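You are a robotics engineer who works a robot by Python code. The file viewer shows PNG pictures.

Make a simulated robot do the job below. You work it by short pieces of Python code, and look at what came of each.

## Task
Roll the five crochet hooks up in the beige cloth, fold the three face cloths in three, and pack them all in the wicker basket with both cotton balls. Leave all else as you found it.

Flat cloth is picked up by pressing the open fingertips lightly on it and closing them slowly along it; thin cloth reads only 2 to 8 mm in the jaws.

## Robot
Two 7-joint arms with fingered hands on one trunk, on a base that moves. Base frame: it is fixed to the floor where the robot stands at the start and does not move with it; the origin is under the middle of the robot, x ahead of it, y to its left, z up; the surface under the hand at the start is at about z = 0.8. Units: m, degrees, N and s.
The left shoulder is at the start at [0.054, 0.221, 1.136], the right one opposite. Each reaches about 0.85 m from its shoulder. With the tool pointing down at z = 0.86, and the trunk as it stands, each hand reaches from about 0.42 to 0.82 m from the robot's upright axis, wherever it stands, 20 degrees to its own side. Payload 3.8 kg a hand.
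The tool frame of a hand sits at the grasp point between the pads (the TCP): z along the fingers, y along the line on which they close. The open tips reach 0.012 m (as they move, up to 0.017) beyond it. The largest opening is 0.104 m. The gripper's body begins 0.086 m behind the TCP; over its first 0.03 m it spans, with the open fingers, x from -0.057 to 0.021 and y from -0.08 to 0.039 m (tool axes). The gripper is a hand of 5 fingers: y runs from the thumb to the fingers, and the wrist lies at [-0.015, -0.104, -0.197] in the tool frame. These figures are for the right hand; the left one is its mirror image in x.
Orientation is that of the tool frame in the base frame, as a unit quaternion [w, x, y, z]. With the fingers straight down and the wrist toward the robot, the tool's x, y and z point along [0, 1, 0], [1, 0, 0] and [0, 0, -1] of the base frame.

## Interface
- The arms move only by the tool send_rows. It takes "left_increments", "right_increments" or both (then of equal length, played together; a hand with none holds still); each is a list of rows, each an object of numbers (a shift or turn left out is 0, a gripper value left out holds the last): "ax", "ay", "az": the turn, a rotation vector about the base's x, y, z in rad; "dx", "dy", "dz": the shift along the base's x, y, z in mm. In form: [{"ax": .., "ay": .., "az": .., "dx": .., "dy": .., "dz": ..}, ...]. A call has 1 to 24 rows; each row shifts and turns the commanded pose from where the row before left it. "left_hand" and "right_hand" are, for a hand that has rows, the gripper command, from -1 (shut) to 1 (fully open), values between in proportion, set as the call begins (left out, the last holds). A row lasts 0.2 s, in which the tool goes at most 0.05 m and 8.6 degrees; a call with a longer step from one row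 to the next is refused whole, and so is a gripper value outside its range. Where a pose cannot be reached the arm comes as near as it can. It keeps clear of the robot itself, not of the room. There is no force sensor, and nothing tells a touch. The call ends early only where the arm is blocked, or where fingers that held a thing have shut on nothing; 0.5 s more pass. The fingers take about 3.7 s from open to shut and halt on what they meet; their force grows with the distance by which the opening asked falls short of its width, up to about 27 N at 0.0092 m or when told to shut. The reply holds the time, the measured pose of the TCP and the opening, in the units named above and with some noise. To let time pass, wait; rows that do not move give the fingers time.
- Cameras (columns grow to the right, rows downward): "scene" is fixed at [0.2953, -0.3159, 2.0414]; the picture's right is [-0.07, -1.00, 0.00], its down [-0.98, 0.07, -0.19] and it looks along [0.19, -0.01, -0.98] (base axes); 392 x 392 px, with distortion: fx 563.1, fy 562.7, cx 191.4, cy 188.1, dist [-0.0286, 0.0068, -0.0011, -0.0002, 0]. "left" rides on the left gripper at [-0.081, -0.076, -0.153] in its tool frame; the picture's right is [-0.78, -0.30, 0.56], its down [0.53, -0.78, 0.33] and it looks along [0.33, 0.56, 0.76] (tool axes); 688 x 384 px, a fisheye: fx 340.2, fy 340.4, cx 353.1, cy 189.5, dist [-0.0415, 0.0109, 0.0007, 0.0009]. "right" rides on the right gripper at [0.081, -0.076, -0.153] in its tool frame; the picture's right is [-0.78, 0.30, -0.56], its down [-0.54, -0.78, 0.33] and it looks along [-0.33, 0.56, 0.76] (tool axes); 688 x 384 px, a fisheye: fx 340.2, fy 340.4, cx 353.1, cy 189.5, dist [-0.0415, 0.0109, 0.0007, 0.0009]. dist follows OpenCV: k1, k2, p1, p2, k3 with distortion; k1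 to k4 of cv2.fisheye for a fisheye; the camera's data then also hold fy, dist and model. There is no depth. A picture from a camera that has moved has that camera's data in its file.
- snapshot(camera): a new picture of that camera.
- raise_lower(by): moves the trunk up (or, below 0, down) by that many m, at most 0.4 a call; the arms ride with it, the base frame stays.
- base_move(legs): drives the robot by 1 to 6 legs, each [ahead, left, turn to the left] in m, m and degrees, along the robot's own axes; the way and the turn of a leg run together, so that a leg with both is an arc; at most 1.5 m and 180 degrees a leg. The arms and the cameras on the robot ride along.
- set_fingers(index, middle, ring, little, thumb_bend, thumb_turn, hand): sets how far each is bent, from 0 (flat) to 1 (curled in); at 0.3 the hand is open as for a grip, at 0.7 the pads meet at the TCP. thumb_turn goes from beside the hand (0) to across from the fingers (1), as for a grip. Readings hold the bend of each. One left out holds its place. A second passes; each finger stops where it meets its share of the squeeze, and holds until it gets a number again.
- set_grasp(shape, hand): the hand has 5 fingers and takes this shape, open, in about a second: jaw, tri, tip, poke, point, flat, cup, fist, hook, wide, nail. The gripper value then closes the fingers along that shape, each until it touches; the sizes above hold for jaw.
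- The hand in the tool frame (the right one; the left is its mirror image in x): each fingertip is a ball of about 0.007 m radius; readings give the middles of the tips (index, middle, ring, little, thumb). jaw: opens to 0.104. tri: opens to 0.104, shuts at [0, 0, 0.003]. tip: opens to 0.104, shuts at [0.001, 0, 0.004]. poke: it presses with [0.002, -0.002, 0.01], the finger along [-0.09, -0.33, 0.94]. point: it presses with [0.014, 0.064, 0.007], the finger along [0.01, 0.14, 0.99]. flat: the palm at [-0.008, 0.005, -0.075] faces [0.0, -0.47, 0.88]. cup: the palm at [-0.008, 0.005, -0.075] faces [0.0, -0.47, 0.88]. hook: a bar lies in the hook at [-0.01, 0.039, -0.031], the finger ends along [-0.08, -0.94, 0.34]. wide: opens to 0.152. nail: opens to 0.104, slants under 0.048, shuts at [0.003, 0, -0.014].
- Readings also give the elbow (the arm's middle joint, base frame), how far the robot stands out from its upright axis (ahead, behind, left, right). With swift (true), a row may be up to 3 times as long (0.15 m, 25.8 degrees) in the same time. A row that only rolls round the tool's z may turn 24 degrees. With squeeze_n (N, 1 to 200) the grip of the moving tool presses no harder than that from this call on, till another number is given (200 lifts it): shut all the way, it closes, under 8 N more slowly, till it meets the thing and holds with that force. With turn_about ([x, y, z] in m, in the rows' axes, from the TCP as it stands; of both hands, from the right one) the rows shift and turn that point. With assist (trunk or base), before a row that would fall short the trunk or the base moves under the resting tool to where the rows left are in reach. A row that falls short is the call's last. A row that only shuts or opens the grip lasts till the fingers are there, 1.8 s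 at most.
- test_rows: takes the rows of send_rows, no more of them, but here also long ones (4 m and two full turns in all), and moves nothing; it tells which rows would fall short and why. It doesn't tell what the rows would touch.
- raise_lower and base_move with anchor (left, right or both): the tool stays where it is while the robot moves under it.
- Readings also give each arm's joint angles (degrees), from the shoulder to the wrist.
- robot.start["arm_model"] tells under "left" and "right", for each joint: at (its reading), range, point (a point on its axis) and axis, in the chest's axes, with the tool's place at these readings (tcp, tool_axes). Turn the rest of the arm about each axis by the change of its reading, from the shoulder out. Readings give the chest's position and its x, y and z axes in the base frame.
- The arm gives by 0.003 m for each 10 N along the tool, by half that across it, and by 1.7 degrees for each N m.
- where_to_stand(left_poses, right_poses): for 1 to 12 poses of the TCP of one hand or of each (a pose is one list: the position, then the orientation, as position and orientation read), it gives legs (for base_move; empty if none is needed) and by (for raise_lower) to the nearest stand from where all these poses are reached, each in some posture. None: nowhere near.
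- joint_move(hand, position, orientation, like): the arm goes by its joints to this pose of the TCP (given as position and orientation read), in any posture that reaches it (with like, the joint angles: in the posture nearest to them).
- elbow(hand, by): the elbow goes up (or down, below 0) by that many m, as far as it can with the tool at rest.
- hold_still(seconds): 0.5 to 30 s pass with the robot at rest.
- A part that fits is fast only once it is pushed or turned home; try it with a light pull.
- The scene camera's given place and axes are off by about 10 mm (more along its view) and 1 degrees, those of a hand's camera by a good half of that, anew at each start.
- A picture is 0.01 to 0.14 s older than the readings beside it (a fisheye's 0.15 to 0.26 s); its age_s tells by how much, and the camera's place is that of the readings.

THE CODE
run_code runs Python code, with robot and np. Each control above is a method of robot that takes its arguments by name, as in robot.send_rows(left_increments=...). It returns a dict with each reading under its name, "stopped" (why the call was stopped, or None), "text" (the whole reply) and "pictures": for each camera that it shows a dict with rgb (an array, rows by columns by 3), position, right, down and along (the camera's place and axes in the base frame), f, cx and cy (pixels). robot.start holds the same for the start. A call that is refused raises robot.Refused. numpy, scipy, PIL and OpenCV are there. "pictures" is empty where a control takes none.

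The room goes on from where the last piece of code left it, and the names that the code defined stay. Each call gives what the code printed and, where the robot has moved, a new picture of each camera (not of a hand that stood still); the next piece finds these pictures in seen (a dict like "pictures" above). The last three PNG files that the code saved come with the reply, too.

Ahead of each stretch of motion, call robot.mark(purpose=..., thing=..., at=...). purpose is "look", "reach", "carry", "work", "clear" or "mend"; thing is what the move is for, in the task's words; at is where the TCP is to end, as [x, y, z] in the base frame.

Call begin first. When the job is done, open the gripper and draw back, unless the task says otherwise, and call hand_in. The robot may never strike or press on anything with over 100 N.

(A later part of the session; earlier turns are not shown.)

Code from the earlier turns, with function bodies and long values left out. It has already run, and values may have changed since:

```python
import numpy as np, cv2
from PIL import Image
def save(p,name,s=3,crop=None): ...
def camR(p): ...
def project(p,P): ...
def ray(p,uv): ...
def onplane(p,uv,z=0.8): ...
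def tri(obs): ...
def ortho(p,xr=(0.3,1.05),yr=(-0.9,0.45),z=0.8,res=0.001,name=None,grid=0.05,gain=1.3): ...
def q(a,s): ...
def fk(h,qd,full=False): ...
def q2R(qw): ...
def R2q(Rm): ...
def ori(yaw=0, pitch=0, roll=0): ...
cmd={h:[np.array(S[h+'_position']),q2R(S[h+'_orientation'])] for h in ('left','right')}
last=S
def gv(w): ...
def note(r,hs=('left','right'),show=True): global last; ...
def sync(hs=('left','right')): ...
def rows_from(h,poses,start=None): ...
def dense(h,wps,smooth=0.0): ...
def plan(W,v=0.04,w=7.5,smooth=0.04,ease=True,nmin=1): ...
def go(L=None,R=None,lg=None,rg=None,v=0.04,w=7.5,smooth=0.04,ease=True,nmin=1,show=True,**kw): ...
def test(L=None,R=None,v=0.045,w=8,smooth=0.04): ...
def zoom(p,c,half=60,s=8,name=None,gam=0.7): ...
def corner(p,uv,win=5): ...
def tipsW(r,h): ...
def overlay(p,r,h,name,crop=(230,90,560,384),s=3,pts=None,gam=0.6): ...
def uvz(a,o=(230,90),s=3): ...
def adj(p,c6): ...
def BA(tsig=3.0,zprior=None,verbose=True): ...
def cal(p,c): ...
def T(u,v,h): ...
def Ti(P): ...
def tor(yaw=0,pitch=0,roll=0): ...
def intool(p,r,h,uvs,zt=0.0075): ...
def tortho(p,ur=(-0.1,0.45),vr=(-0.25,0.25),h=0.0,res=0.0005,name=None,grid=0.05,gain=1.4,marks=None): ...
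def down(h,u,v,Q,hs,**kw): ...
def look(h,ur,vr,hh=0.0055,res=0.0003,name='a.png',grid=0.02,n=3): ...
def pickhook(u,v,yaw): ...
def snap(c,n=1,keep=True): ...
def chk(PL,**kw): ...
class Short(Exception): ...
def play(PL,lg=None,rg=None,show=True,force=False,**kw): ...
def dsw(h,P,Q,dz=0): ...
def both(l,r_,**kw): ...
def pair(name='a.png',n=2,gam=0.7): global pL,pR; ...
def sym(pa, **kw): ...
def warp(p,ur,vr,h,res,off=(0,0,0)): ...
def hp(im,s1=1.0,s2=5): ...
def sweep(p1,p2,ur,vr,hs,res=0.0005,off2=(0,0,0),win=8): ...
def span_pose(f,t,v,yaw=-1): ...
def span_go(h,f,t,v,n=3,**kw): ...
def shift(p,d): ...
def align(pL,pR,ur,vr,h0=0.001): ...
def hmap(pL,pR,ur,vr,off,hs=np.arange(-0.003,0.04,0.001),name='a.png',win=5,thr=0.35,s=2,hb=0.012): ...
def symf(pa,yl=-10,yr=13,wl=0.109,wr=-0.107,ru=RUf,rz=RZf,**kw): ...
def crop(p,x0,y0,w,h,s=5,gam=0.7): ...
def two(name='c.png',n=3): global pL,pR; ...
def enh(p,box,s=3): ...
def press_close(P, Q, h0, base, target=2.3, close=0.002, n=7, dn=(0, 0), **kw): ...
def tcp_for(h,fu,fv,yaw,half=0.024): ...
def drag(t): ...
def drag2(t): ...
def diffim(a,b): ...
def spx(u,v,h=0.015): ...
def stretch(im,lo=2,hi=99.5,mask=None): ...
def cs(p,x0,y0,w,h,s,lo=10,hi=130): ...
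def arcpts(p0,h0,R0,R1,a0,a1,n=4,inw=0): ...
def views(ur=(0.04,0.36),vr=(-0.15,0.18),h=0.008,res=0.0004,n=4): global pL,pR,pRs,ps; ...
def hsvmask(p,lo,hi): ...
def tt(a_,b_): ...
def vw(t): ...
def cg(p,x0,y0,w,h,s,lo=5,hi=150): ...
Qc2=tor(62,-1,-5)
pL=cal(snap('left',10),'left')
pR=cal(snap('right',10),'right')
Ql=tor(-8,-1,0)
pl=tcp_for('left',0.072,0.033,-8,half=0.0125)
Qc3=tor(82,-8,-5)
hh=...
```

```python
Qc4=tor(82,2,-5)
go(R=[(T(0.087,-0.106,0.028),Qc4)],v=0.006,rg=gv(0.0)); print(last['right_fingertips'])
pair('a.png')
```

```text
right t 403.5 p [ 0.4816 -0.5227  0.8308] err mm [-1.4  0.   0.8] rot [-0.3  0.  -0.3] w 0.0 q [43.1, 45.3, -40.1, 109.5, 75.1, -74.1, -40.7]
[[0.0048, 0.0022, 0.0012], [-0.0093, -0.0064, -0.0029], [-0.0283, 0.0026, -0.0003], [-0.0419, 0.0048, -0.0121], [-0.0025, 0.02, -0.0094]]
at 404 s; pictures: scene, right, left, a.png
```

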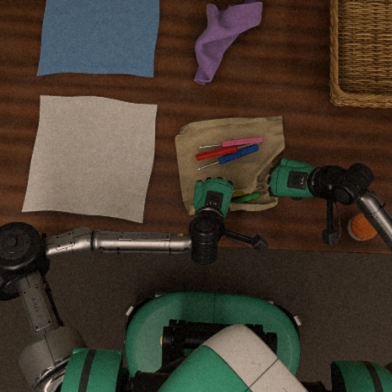

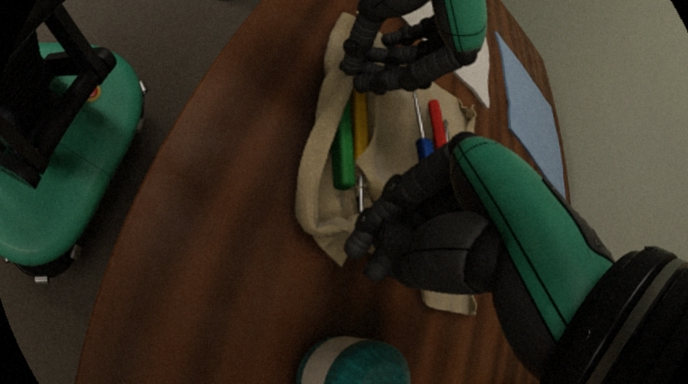

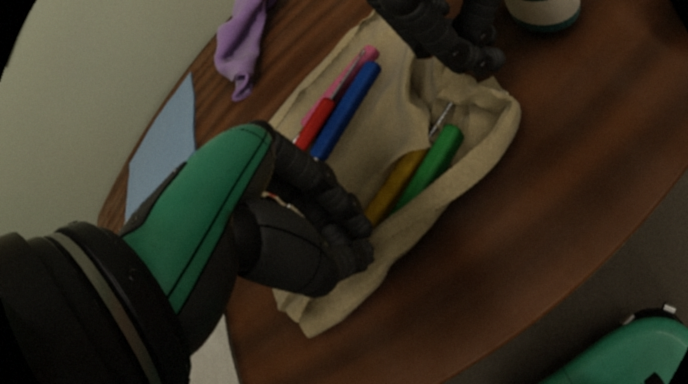

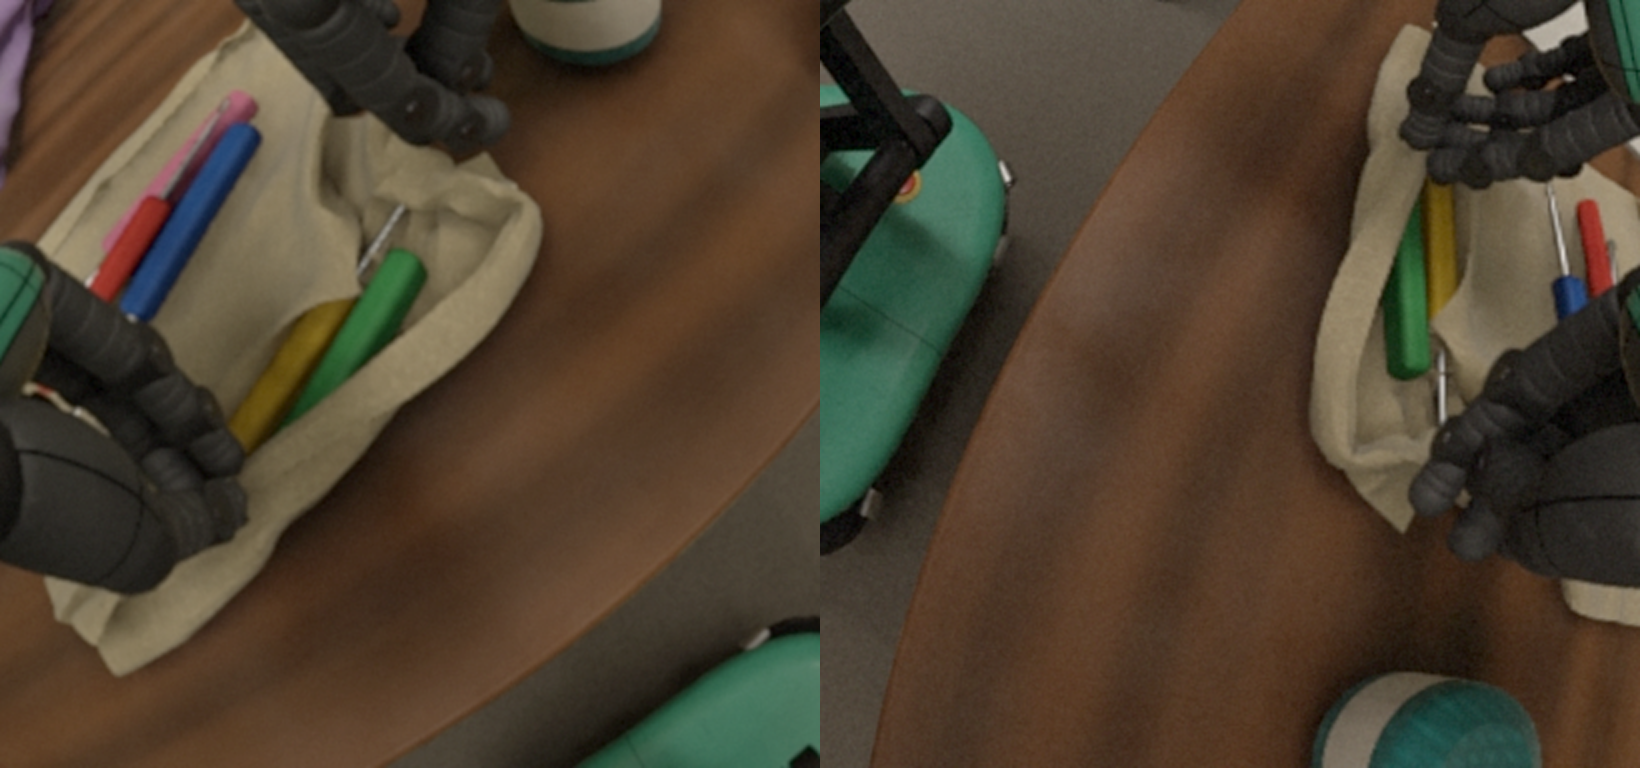

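```python
print(last['left_fingertips'],last['left_gripper_width'],last['left_position'],cmd['left'][0])
go(R=[(T(0.088,-0.104,0.045),Qc4)],rg=gv(0.016),nmin=4)
print(last['right_fingertips'])
views(ur=(0.0,0.3))
Image.fromarray(np.hstack([cg(pL,370,40,170,200,5),cg(pR,270,70,130,200,5,5,120)])).save('c.png')
```

```text
[[-0.0059, 0.0086, 0.0037], [0.0113, 0.0065, 0.0033], [0.028, 0.0022, 0.001], [0.043, 0.0032, -0.0122], [-0.0011, -0.007, 0.0023]] 0.0016 [0.475, -0.3837, 0.8291] [ 0.47406219 -0.38196878  0.827     ]
right t 405.2 p [ 0.4829 -0.5206  0.8484] err mm [-1.4  0.3  1.4] rot [-0.2 -0.  -0.3] w 0.0154 q [44.9, 45.0, -39.6, 110.2, 76.0, -76.0, -39.2]
[[0.0098, 0.0162, 0.0032], [-0.0124, 0.0161, 0.0026], [-0.0286, 0.0152, -0.0004], [-0.0422, 0.0171, -0.0125], [-0.0019, -0.0166, 0.0036]]
at 405 s; pictures: scene, right, a.png, b.png, c.png
```

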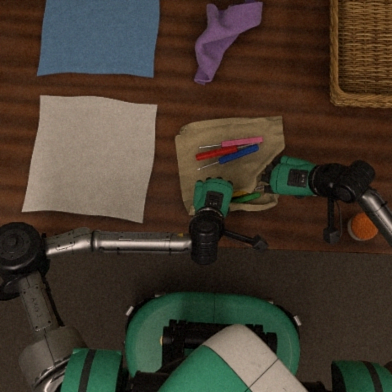

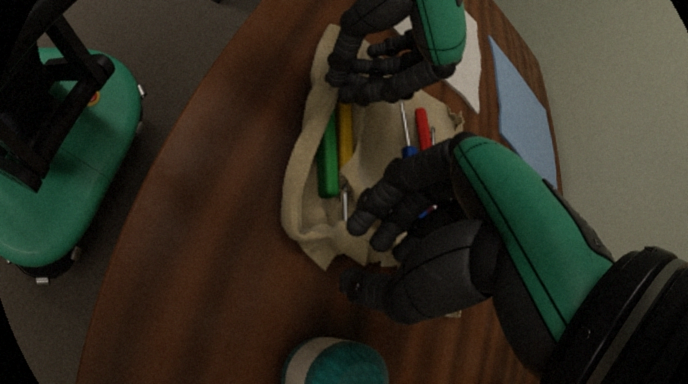

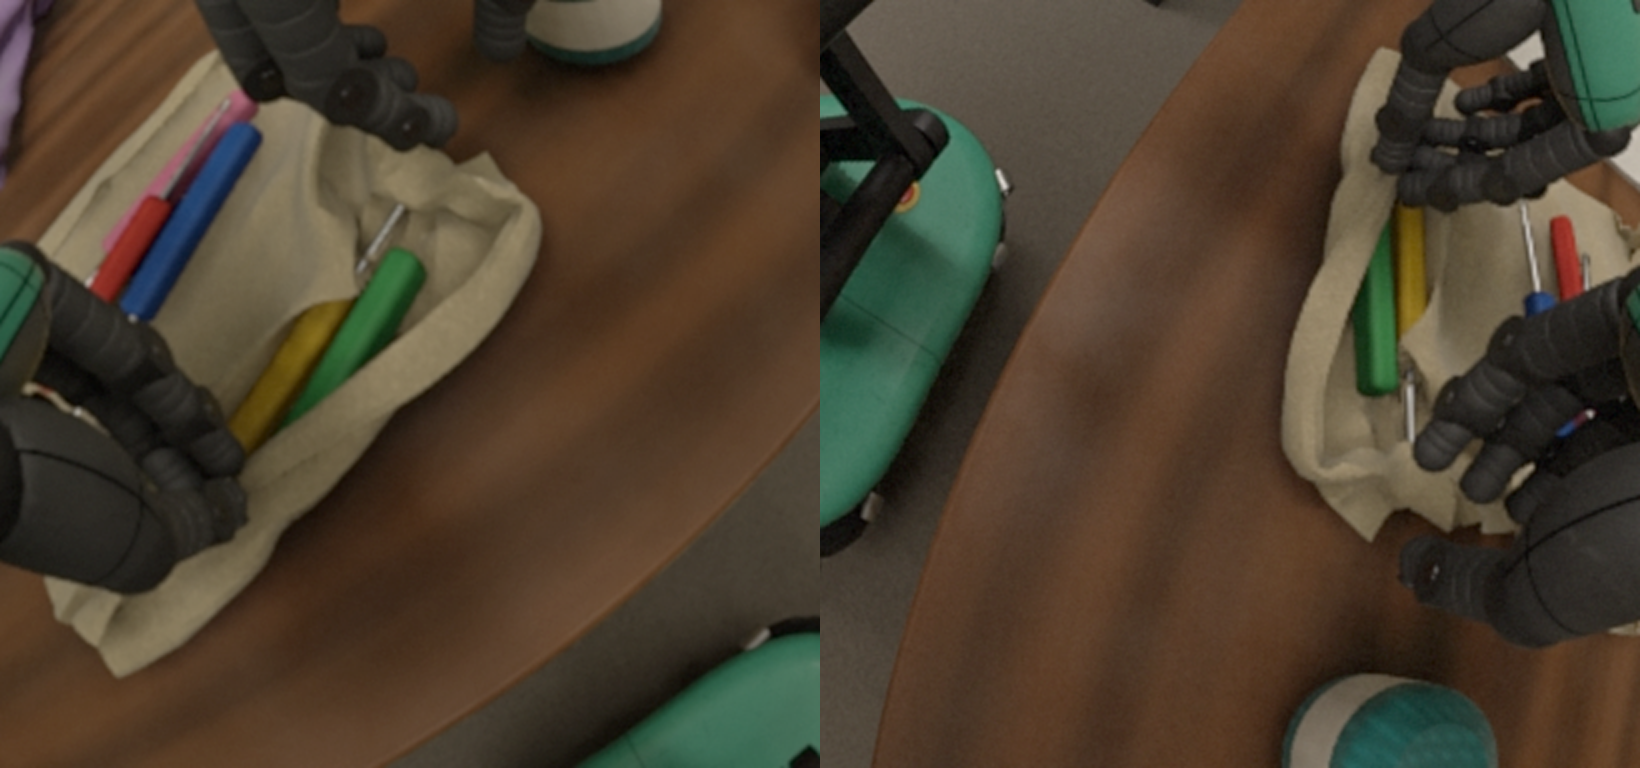

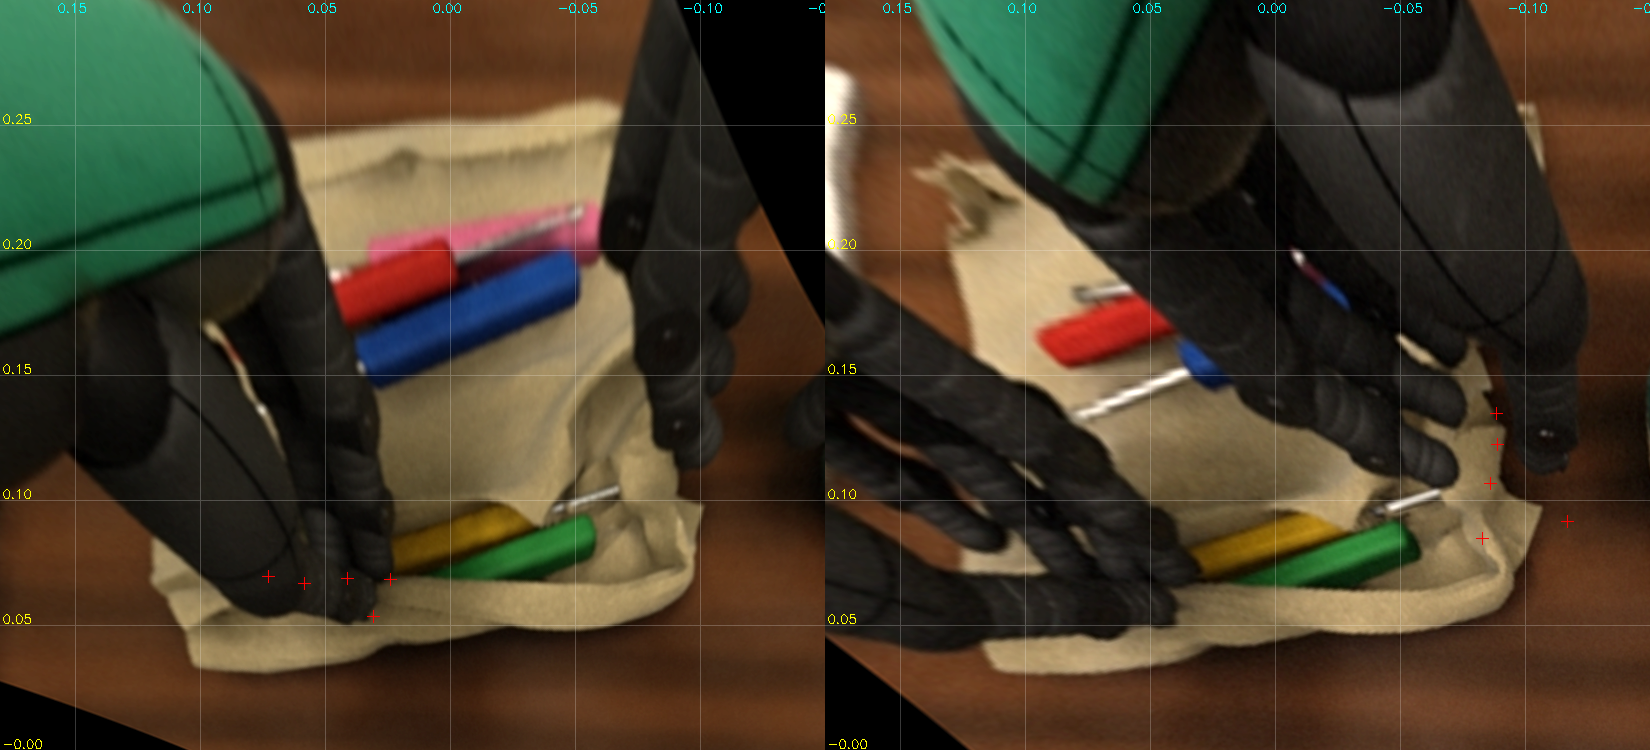

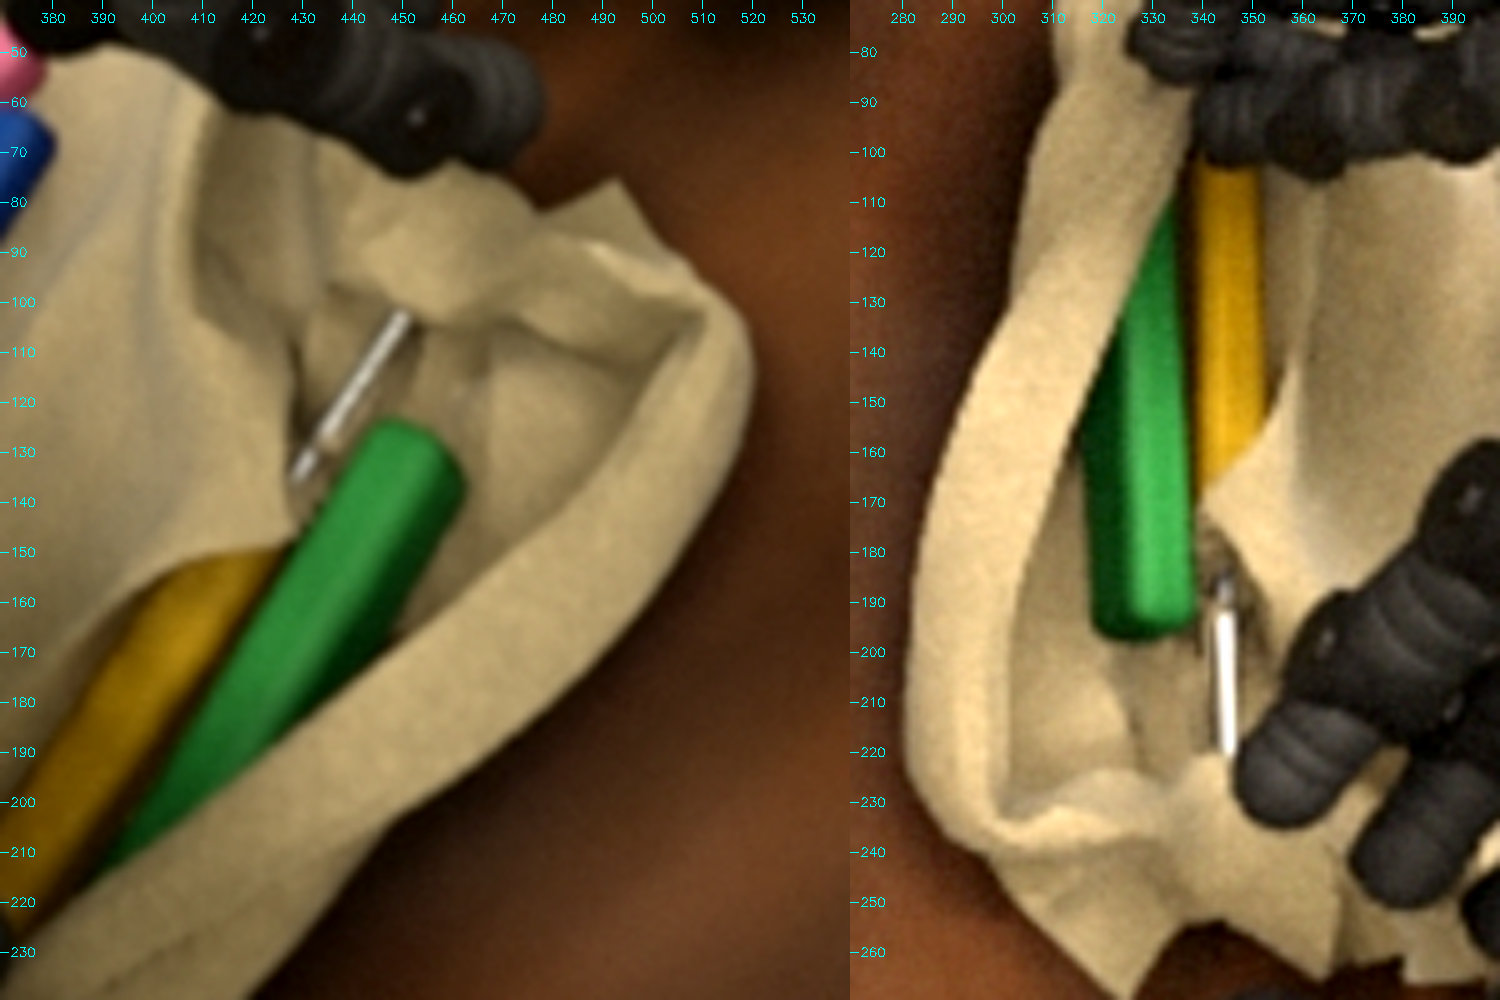

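```python
robot.mark(purpose='mend',thing='beige cloth',at=list(T(0.0,0.03,0.03)))
go(L=[(T(pl[0]-0.003,pl[1],0.04),Ql),(T(pl[0]-0.015,pl[1],0.05),Ql)],v=0.01,smooth=0.01); print(last['left_fingertips'])
pair('a.png')
```

```text
left t 406.9 p [ 0.46   -0.3807  0.8519] err mm [ 0.8 -0.7 -0.1] rot [0.1 0.1 0. ] w 0.0103 q [79.4, 38.0, -89.3, 127.8, 33.5, -85.4, 83.2]
[[-0.0053, 0.0136, 0.0038], [0.0112, 0.0132, 0.0037], [0.0273, 0.013, 0.0002], [0.0425, 0.0148, -0.0128], [-0.0001, -0.0138, 0.0024]]
at 407 s; pictures: scene, left, a.png
```

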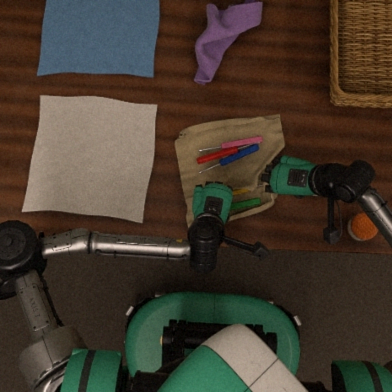

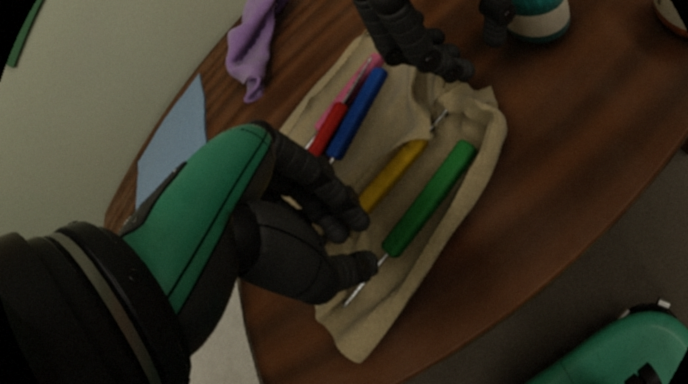

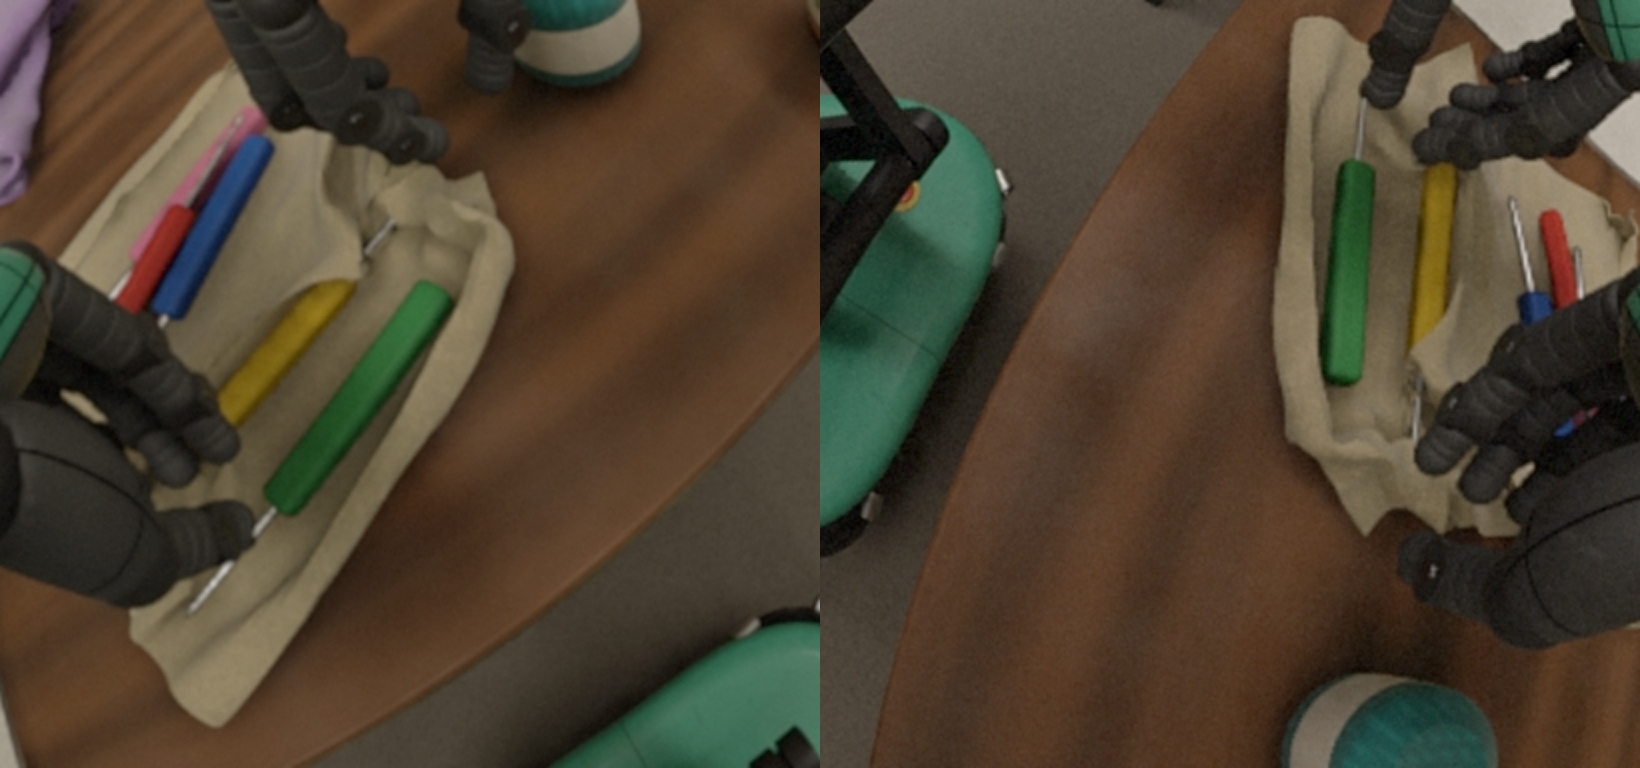

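```python
views(ur=(-0.03,0.28),h=0.01)
Image.fromarray(np.hstack([cg(pL,300,60,220,240,4),cg(pR,270,10,150,240,4,5,120)])).save('a.png')
```

```text
at 407 s; pictures: b.png, c.png, a.png
```

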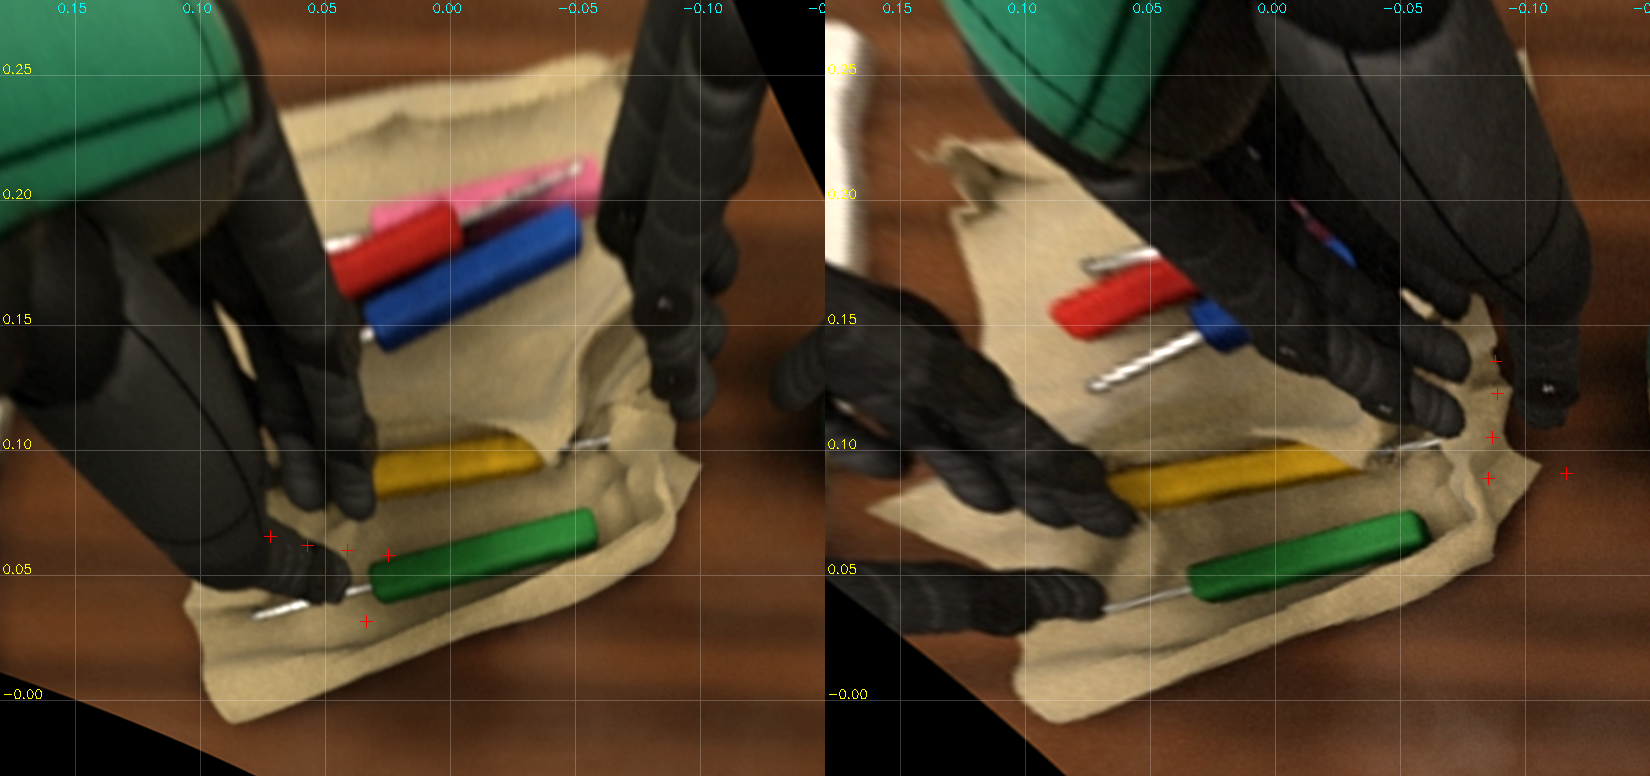

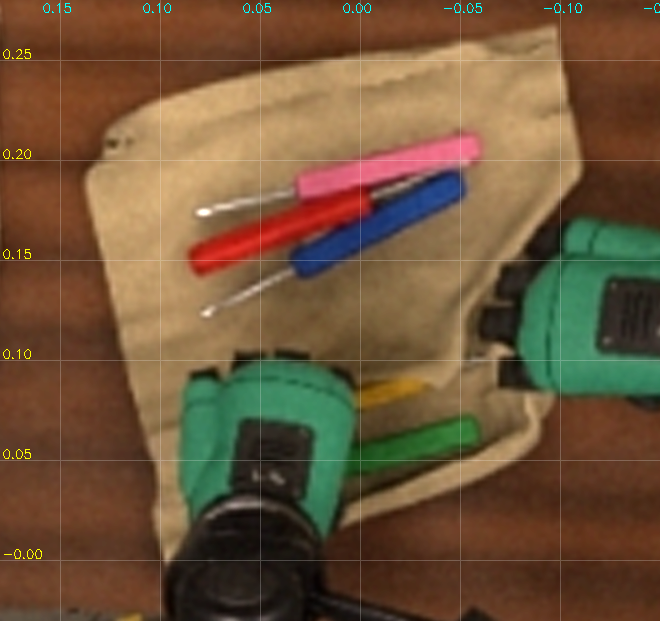

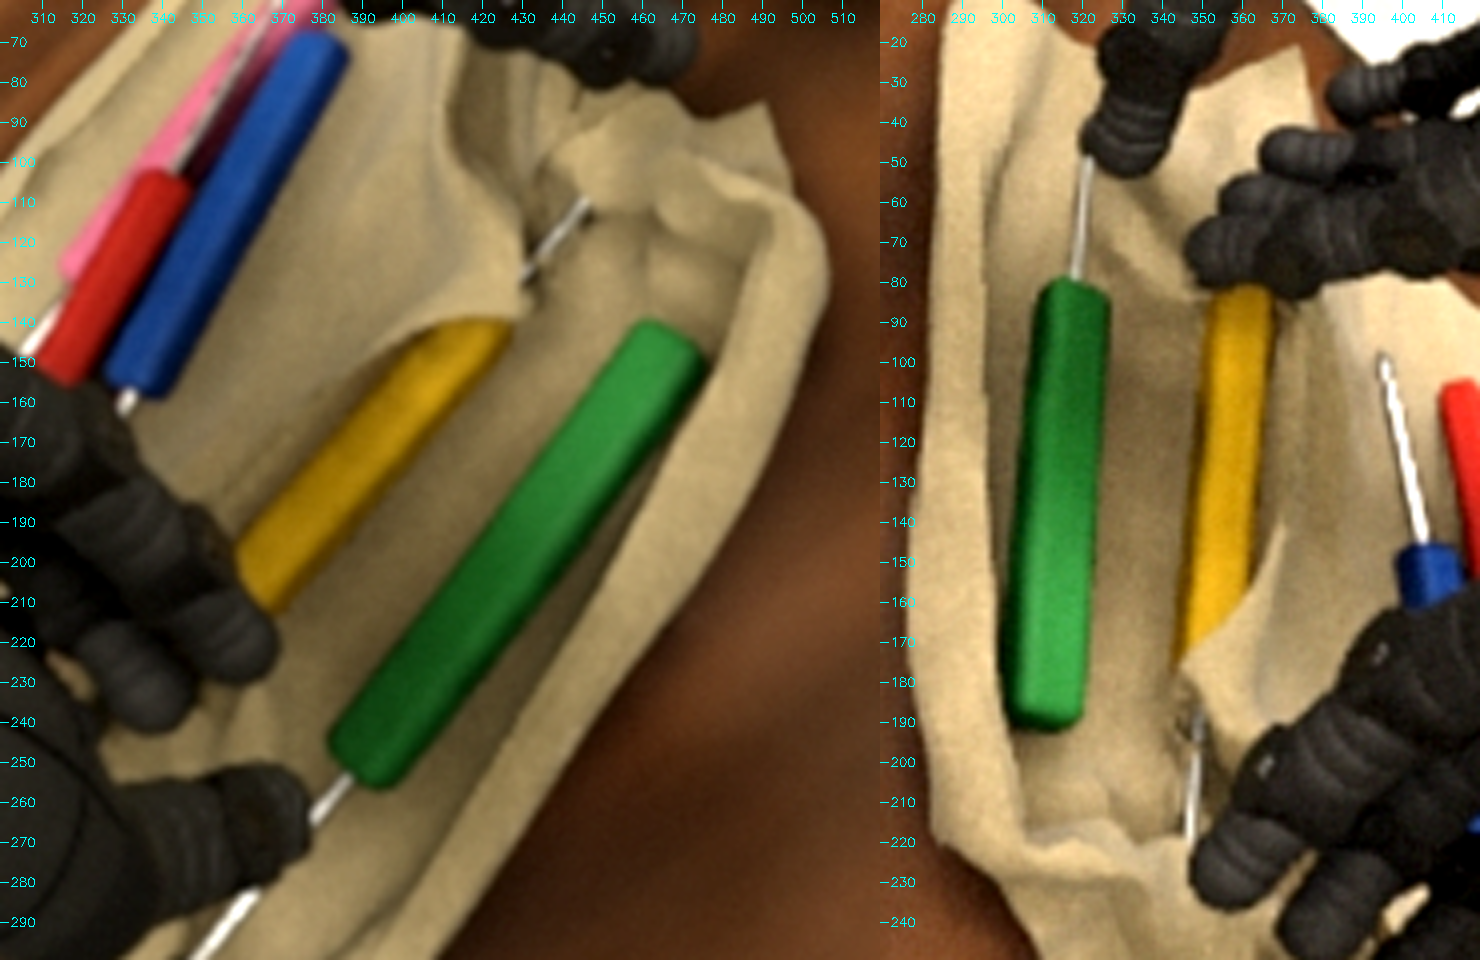

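```python
for nm,a_,b_ in [('y neck',(424,142),(348,172)),('y shaft',(446,111),(347,219)),('g butt',(467,147),(310,187)),('g neck',(391,249),(318,84))]:
    print(nm,*tt(a_,b_))
Qy=tor(9,-1,0); py=(0.087,0.013); Qn=tor(86,2,0); pn=(0.124,-0.084)
robot.mark(purpose='mend',thing='yellow crochet hook',at=list(T(*py,0.018)))
go(L=[(T(0.075,0.02,0.048),tor(3,-1,0)),(T(*py,0.038),Qy),(T(*py,0.022),Qy)],R=[(T(0.112,-0.09,0.042),Qn),(T(*pn,0.025),Qn),(T(*pn,0.007),Qn)],lg=gv(0.028),v=0.018,smooth=0.012)
pair('a.png')
```

```text
y neck [ 0.09   -0.0349  0.0178] 0.1
y shaft [ 0.1066 -0.0632  0.0059] 0.2
g butt [ 0.0696 -0.0554  0.0077] 0.3
g neck [0.0452 0.0269 0.0124] 0.1
left t 408.6 p [ 0.4991 -0.406   0.8244] err mm [ 0.1 -1.2  0.4] rot [-0.   0.2 -0. ] w 0.0265 q [77.1, 26.2, -89.4, 112.7, 31.0, -92.9, 95.0]
right t 408.6 p [ 0.5214 -0.5055  0.8109] err mm [-1.2  0.4  1.9] rot [ 0.1  0.2 -0.3] w 0.0157 q [50.2, 34.8, -43.9, 92.2, 77.8, -78.4, -48.6]
at 409 s; pictures: scene, right, left, a.png
```

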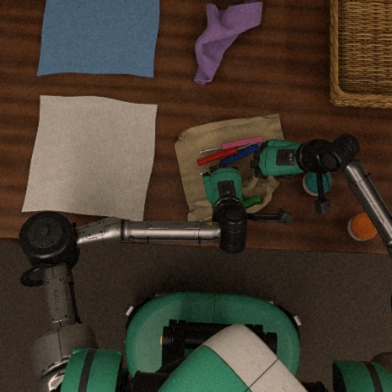

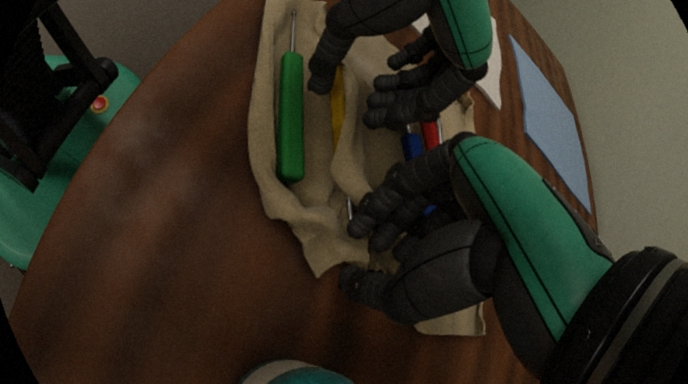

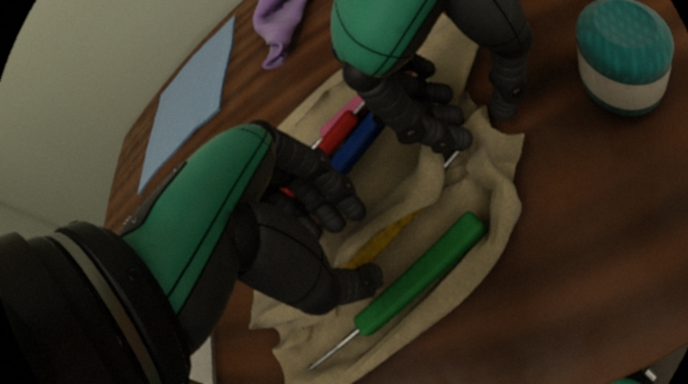

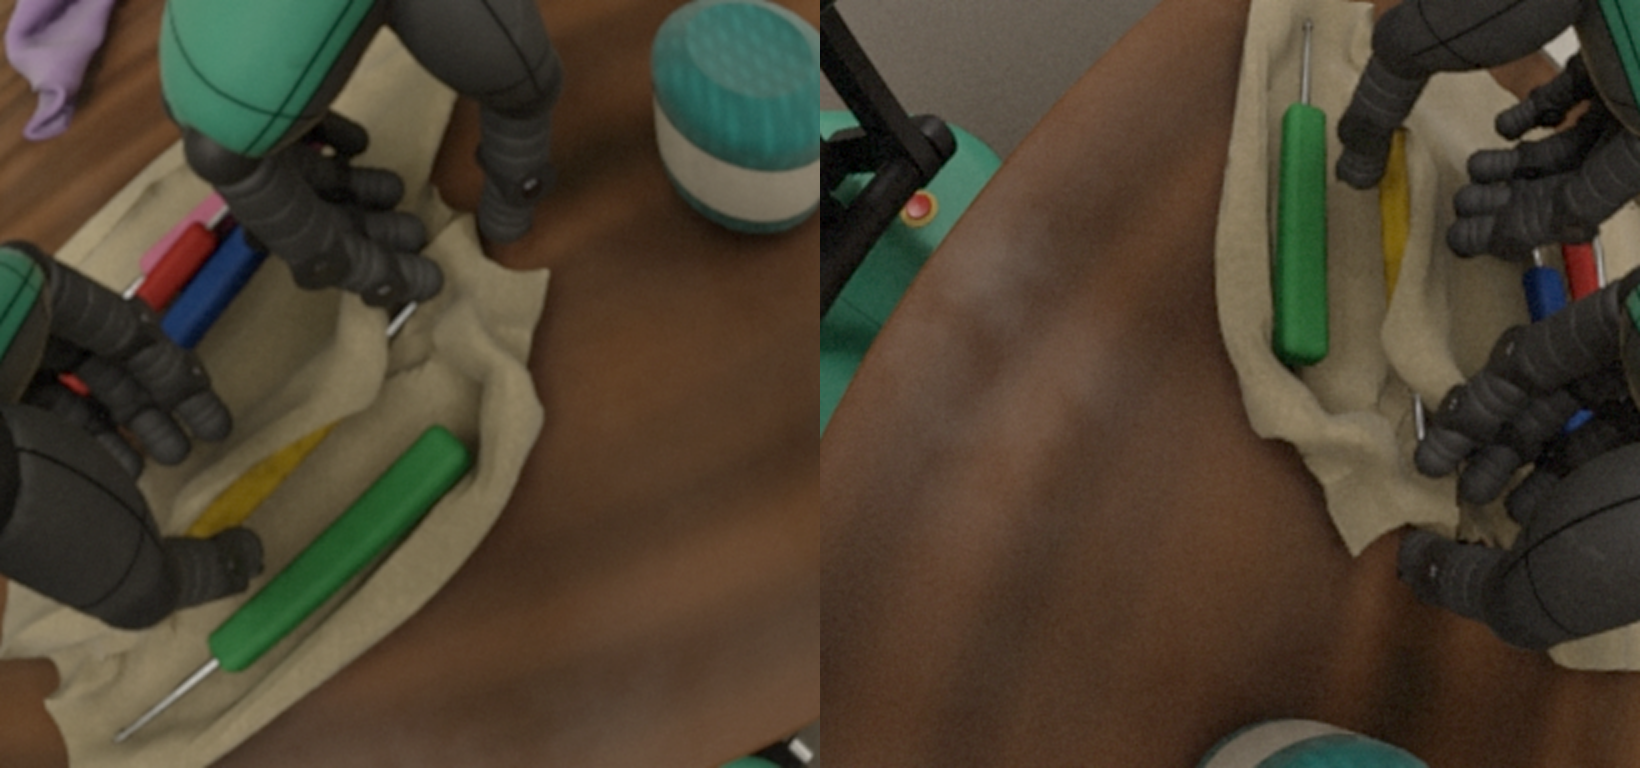

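```python
py=(0.0865,0.02)
go(L=[(T(*py,0.0135),Qy)],v=0.006,show=False)
hh=0.0135
for it in range(3):
    e=(last['left_position'][2]-cmd['left'][0][2])*1000; print(round(hh,4),round(e,1))
    if e>1.0: break
    hh-=0.0015
    play({'left':[(T(*py,hh),Qy)]},show=False)
y9=np.array([np.cos(np.radians(9)),np.sin(np.radians(9))])
play({'left':[(T(*(np.array(py)+y9*0.011*t),hh),Qy) for t in (0.2,0.5,0.8,1,1)]},lg=gv(0.05))
print(last['left_fingertips'])
pair('a.png')
```

```text
0.0135 0.4
0.012 0.6
0.0105 1.7
left t 413.5 p [ 0.5103 -0.3989  0.8137] err mm [-0.1 -1.4  1.2] rot [-0.   0.2 -0. ] w 0.0386 q [76.3, 27.5, -89.7, 111.2, 30.1, -90.3, 93.8]
[[-0.0055, 0.0237, 0.0039], [0.0117, 0.0267, 0.0028], [0.0271, 0.0258, -0.0002], [0.0431, 0.0265, -0.0119], [-0.0003, -0.0242, 0.003]]
at 414 s; pictures: scene, left, a.png
```

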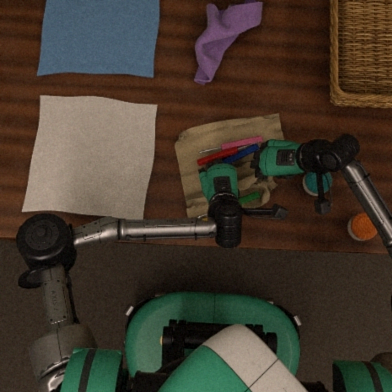

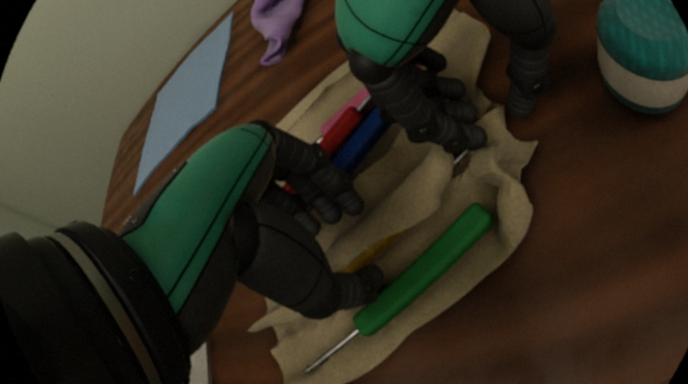

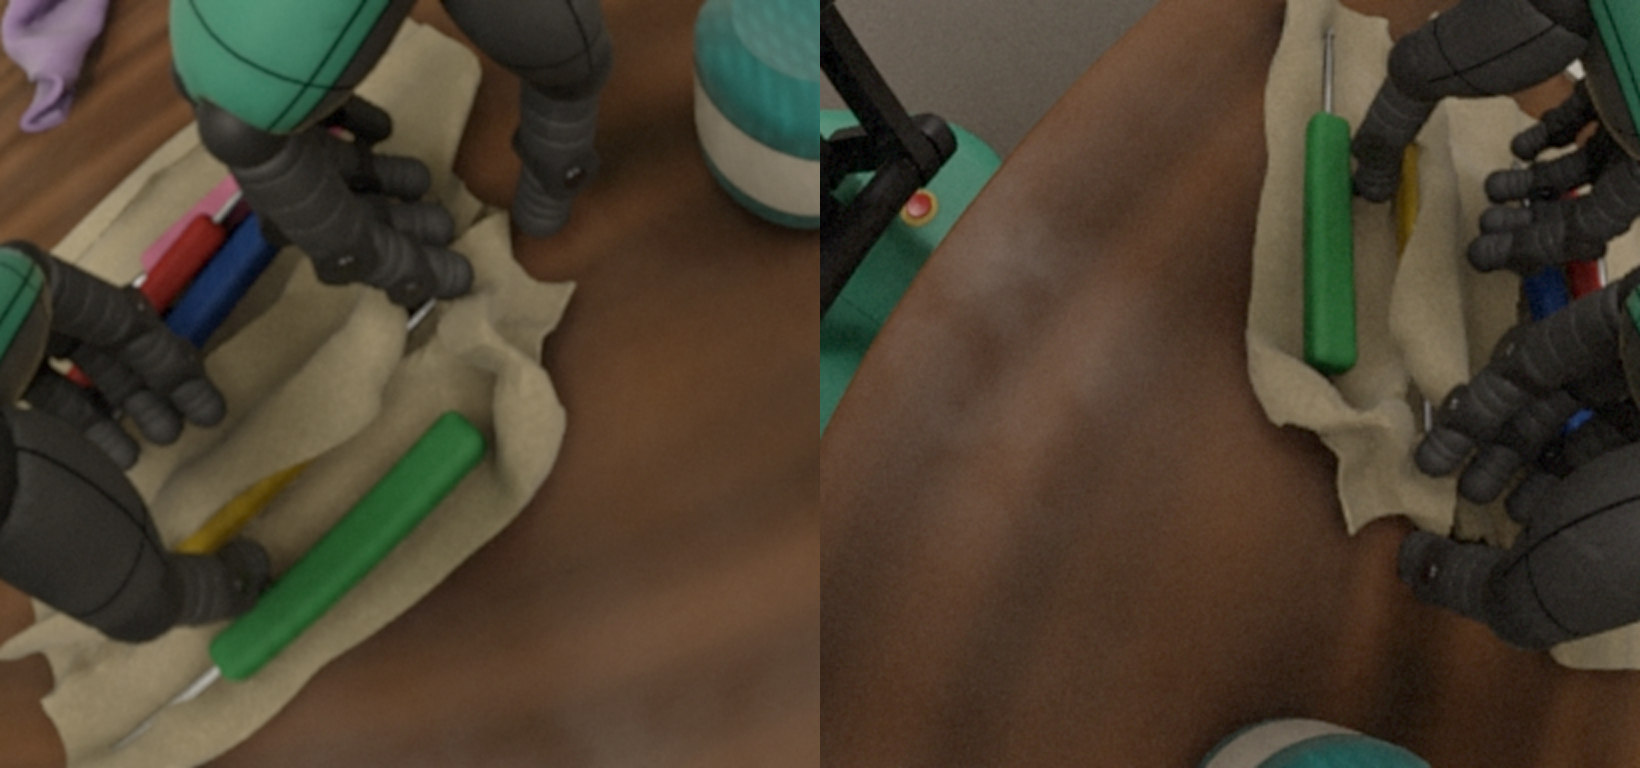

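```python
py1=np.array(py)+y9*0.011
play({'left':[(T(*(py1+y9*0.017*t),0.011),Qy) for t in (0.1,0.3,0.55,0.8,1,1,1)]},lg=gv(0.085))
print(last['left_fingertips'])
pair('a.png')
```

```text
left t 419.3 p [ 0.528  -0.3976  0.8152] err mm [ 0.6 -0.5  2.2] rot [-0.   0.4 -0. ] w 0.0759 q [76.6, 27.5, -88.6, 108.3, 31.0, -88.4, 91.5]
[[-0.0055, 0.0425, 0.0044], [0.0113, 0.0449, 0.004], [0.0273, 0.0439, 0.0001], [0.0426, 0.0464, -0.0147], [0.0009, -0.0376, 0.0034]]
at 419 s; pictures: scene, left, a.png
```

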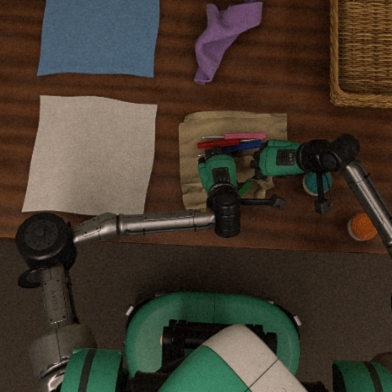

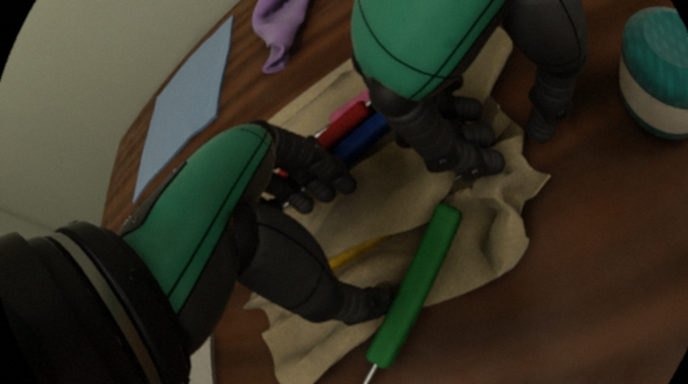

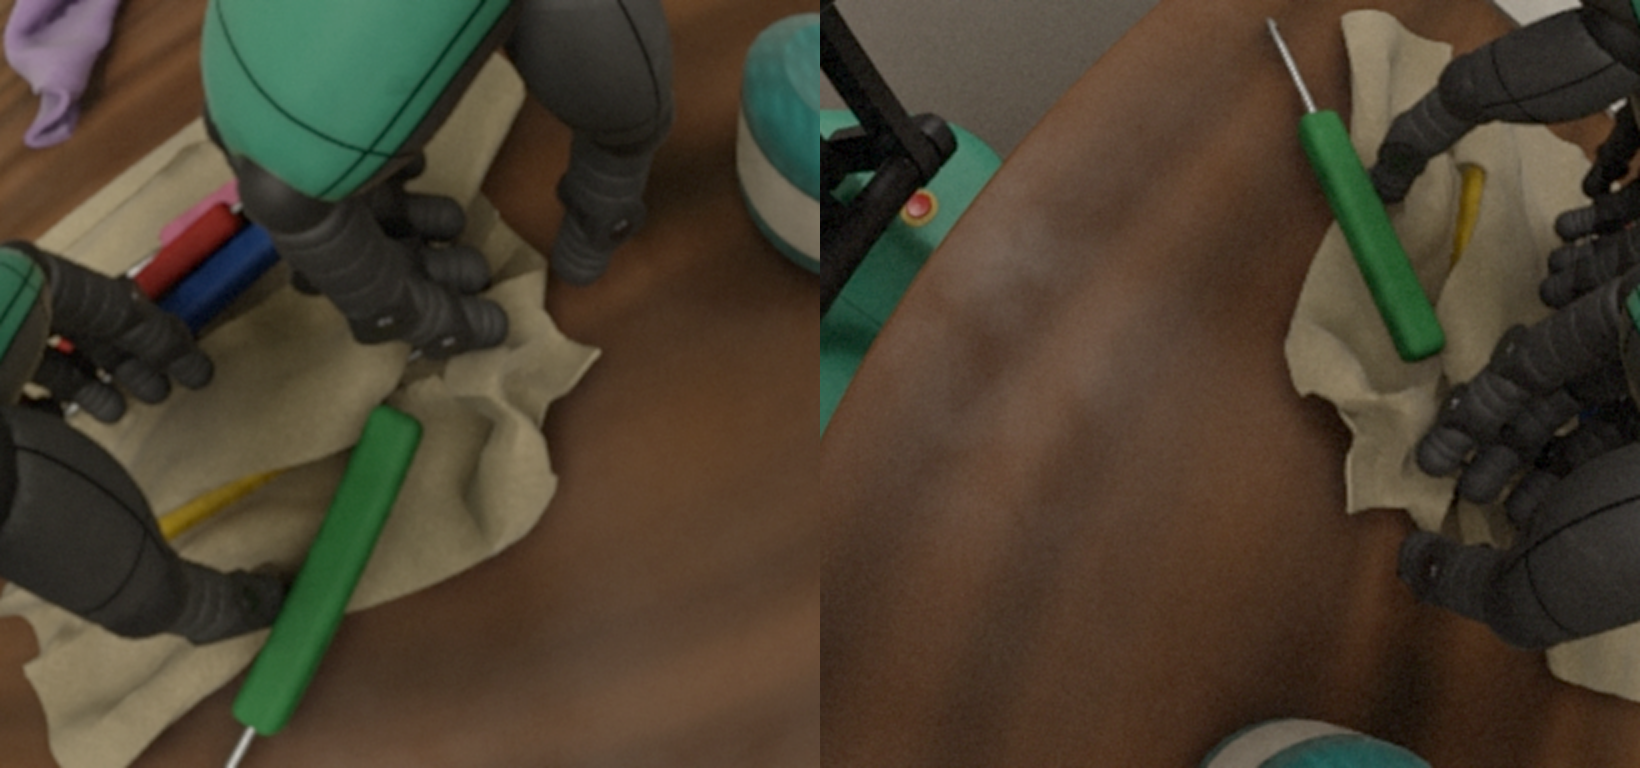

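```python
py2=py1+y9*0.017
robot.mark(purpose='mend',thing='green crochet hook',at=list(T(0.065,-0.01,0.012)))
go(L=[(T(*py2,0.04),Qy),(T(0.15,0.16,0.085),tor(-30,-1,0))],R=[(T(0.124,-0.084,0.035),Qn),(T(0.075,-0.03,0.06),tor(50,-1,0))],rg=gv(0.03),v=0.03,smooth=0.02)
go(L=[(T(0.15,0.165,0.085),tor(-30,-1,0))],lg=gv(0.02),nmin=3,show=False)
views(ur=(-0.03,0.3),h=0.01)
```

```text
left t 421.6 p [ 0.582  -0.2682  0.8874] err mm [ 0.9 -0.7  0.4] rot [ 0.4  0.  -0.1] w 0.0872 q [84.9, 59.8, -83.2, 113.2, 63.9, -53.9, 29.2]
right t 421.6 p [ 0.4802 -0.4458  0.8632] err mm [-1.1 -0.   1.2] rot [-0.2  0.1 -0.2] w 0.0281 q [43.2, 37.3, -43.7, 120.5, 49.7, -75.5, 7.6]
at 423 s; pictures: scene, right, left, a.png, b.png, c.png
```

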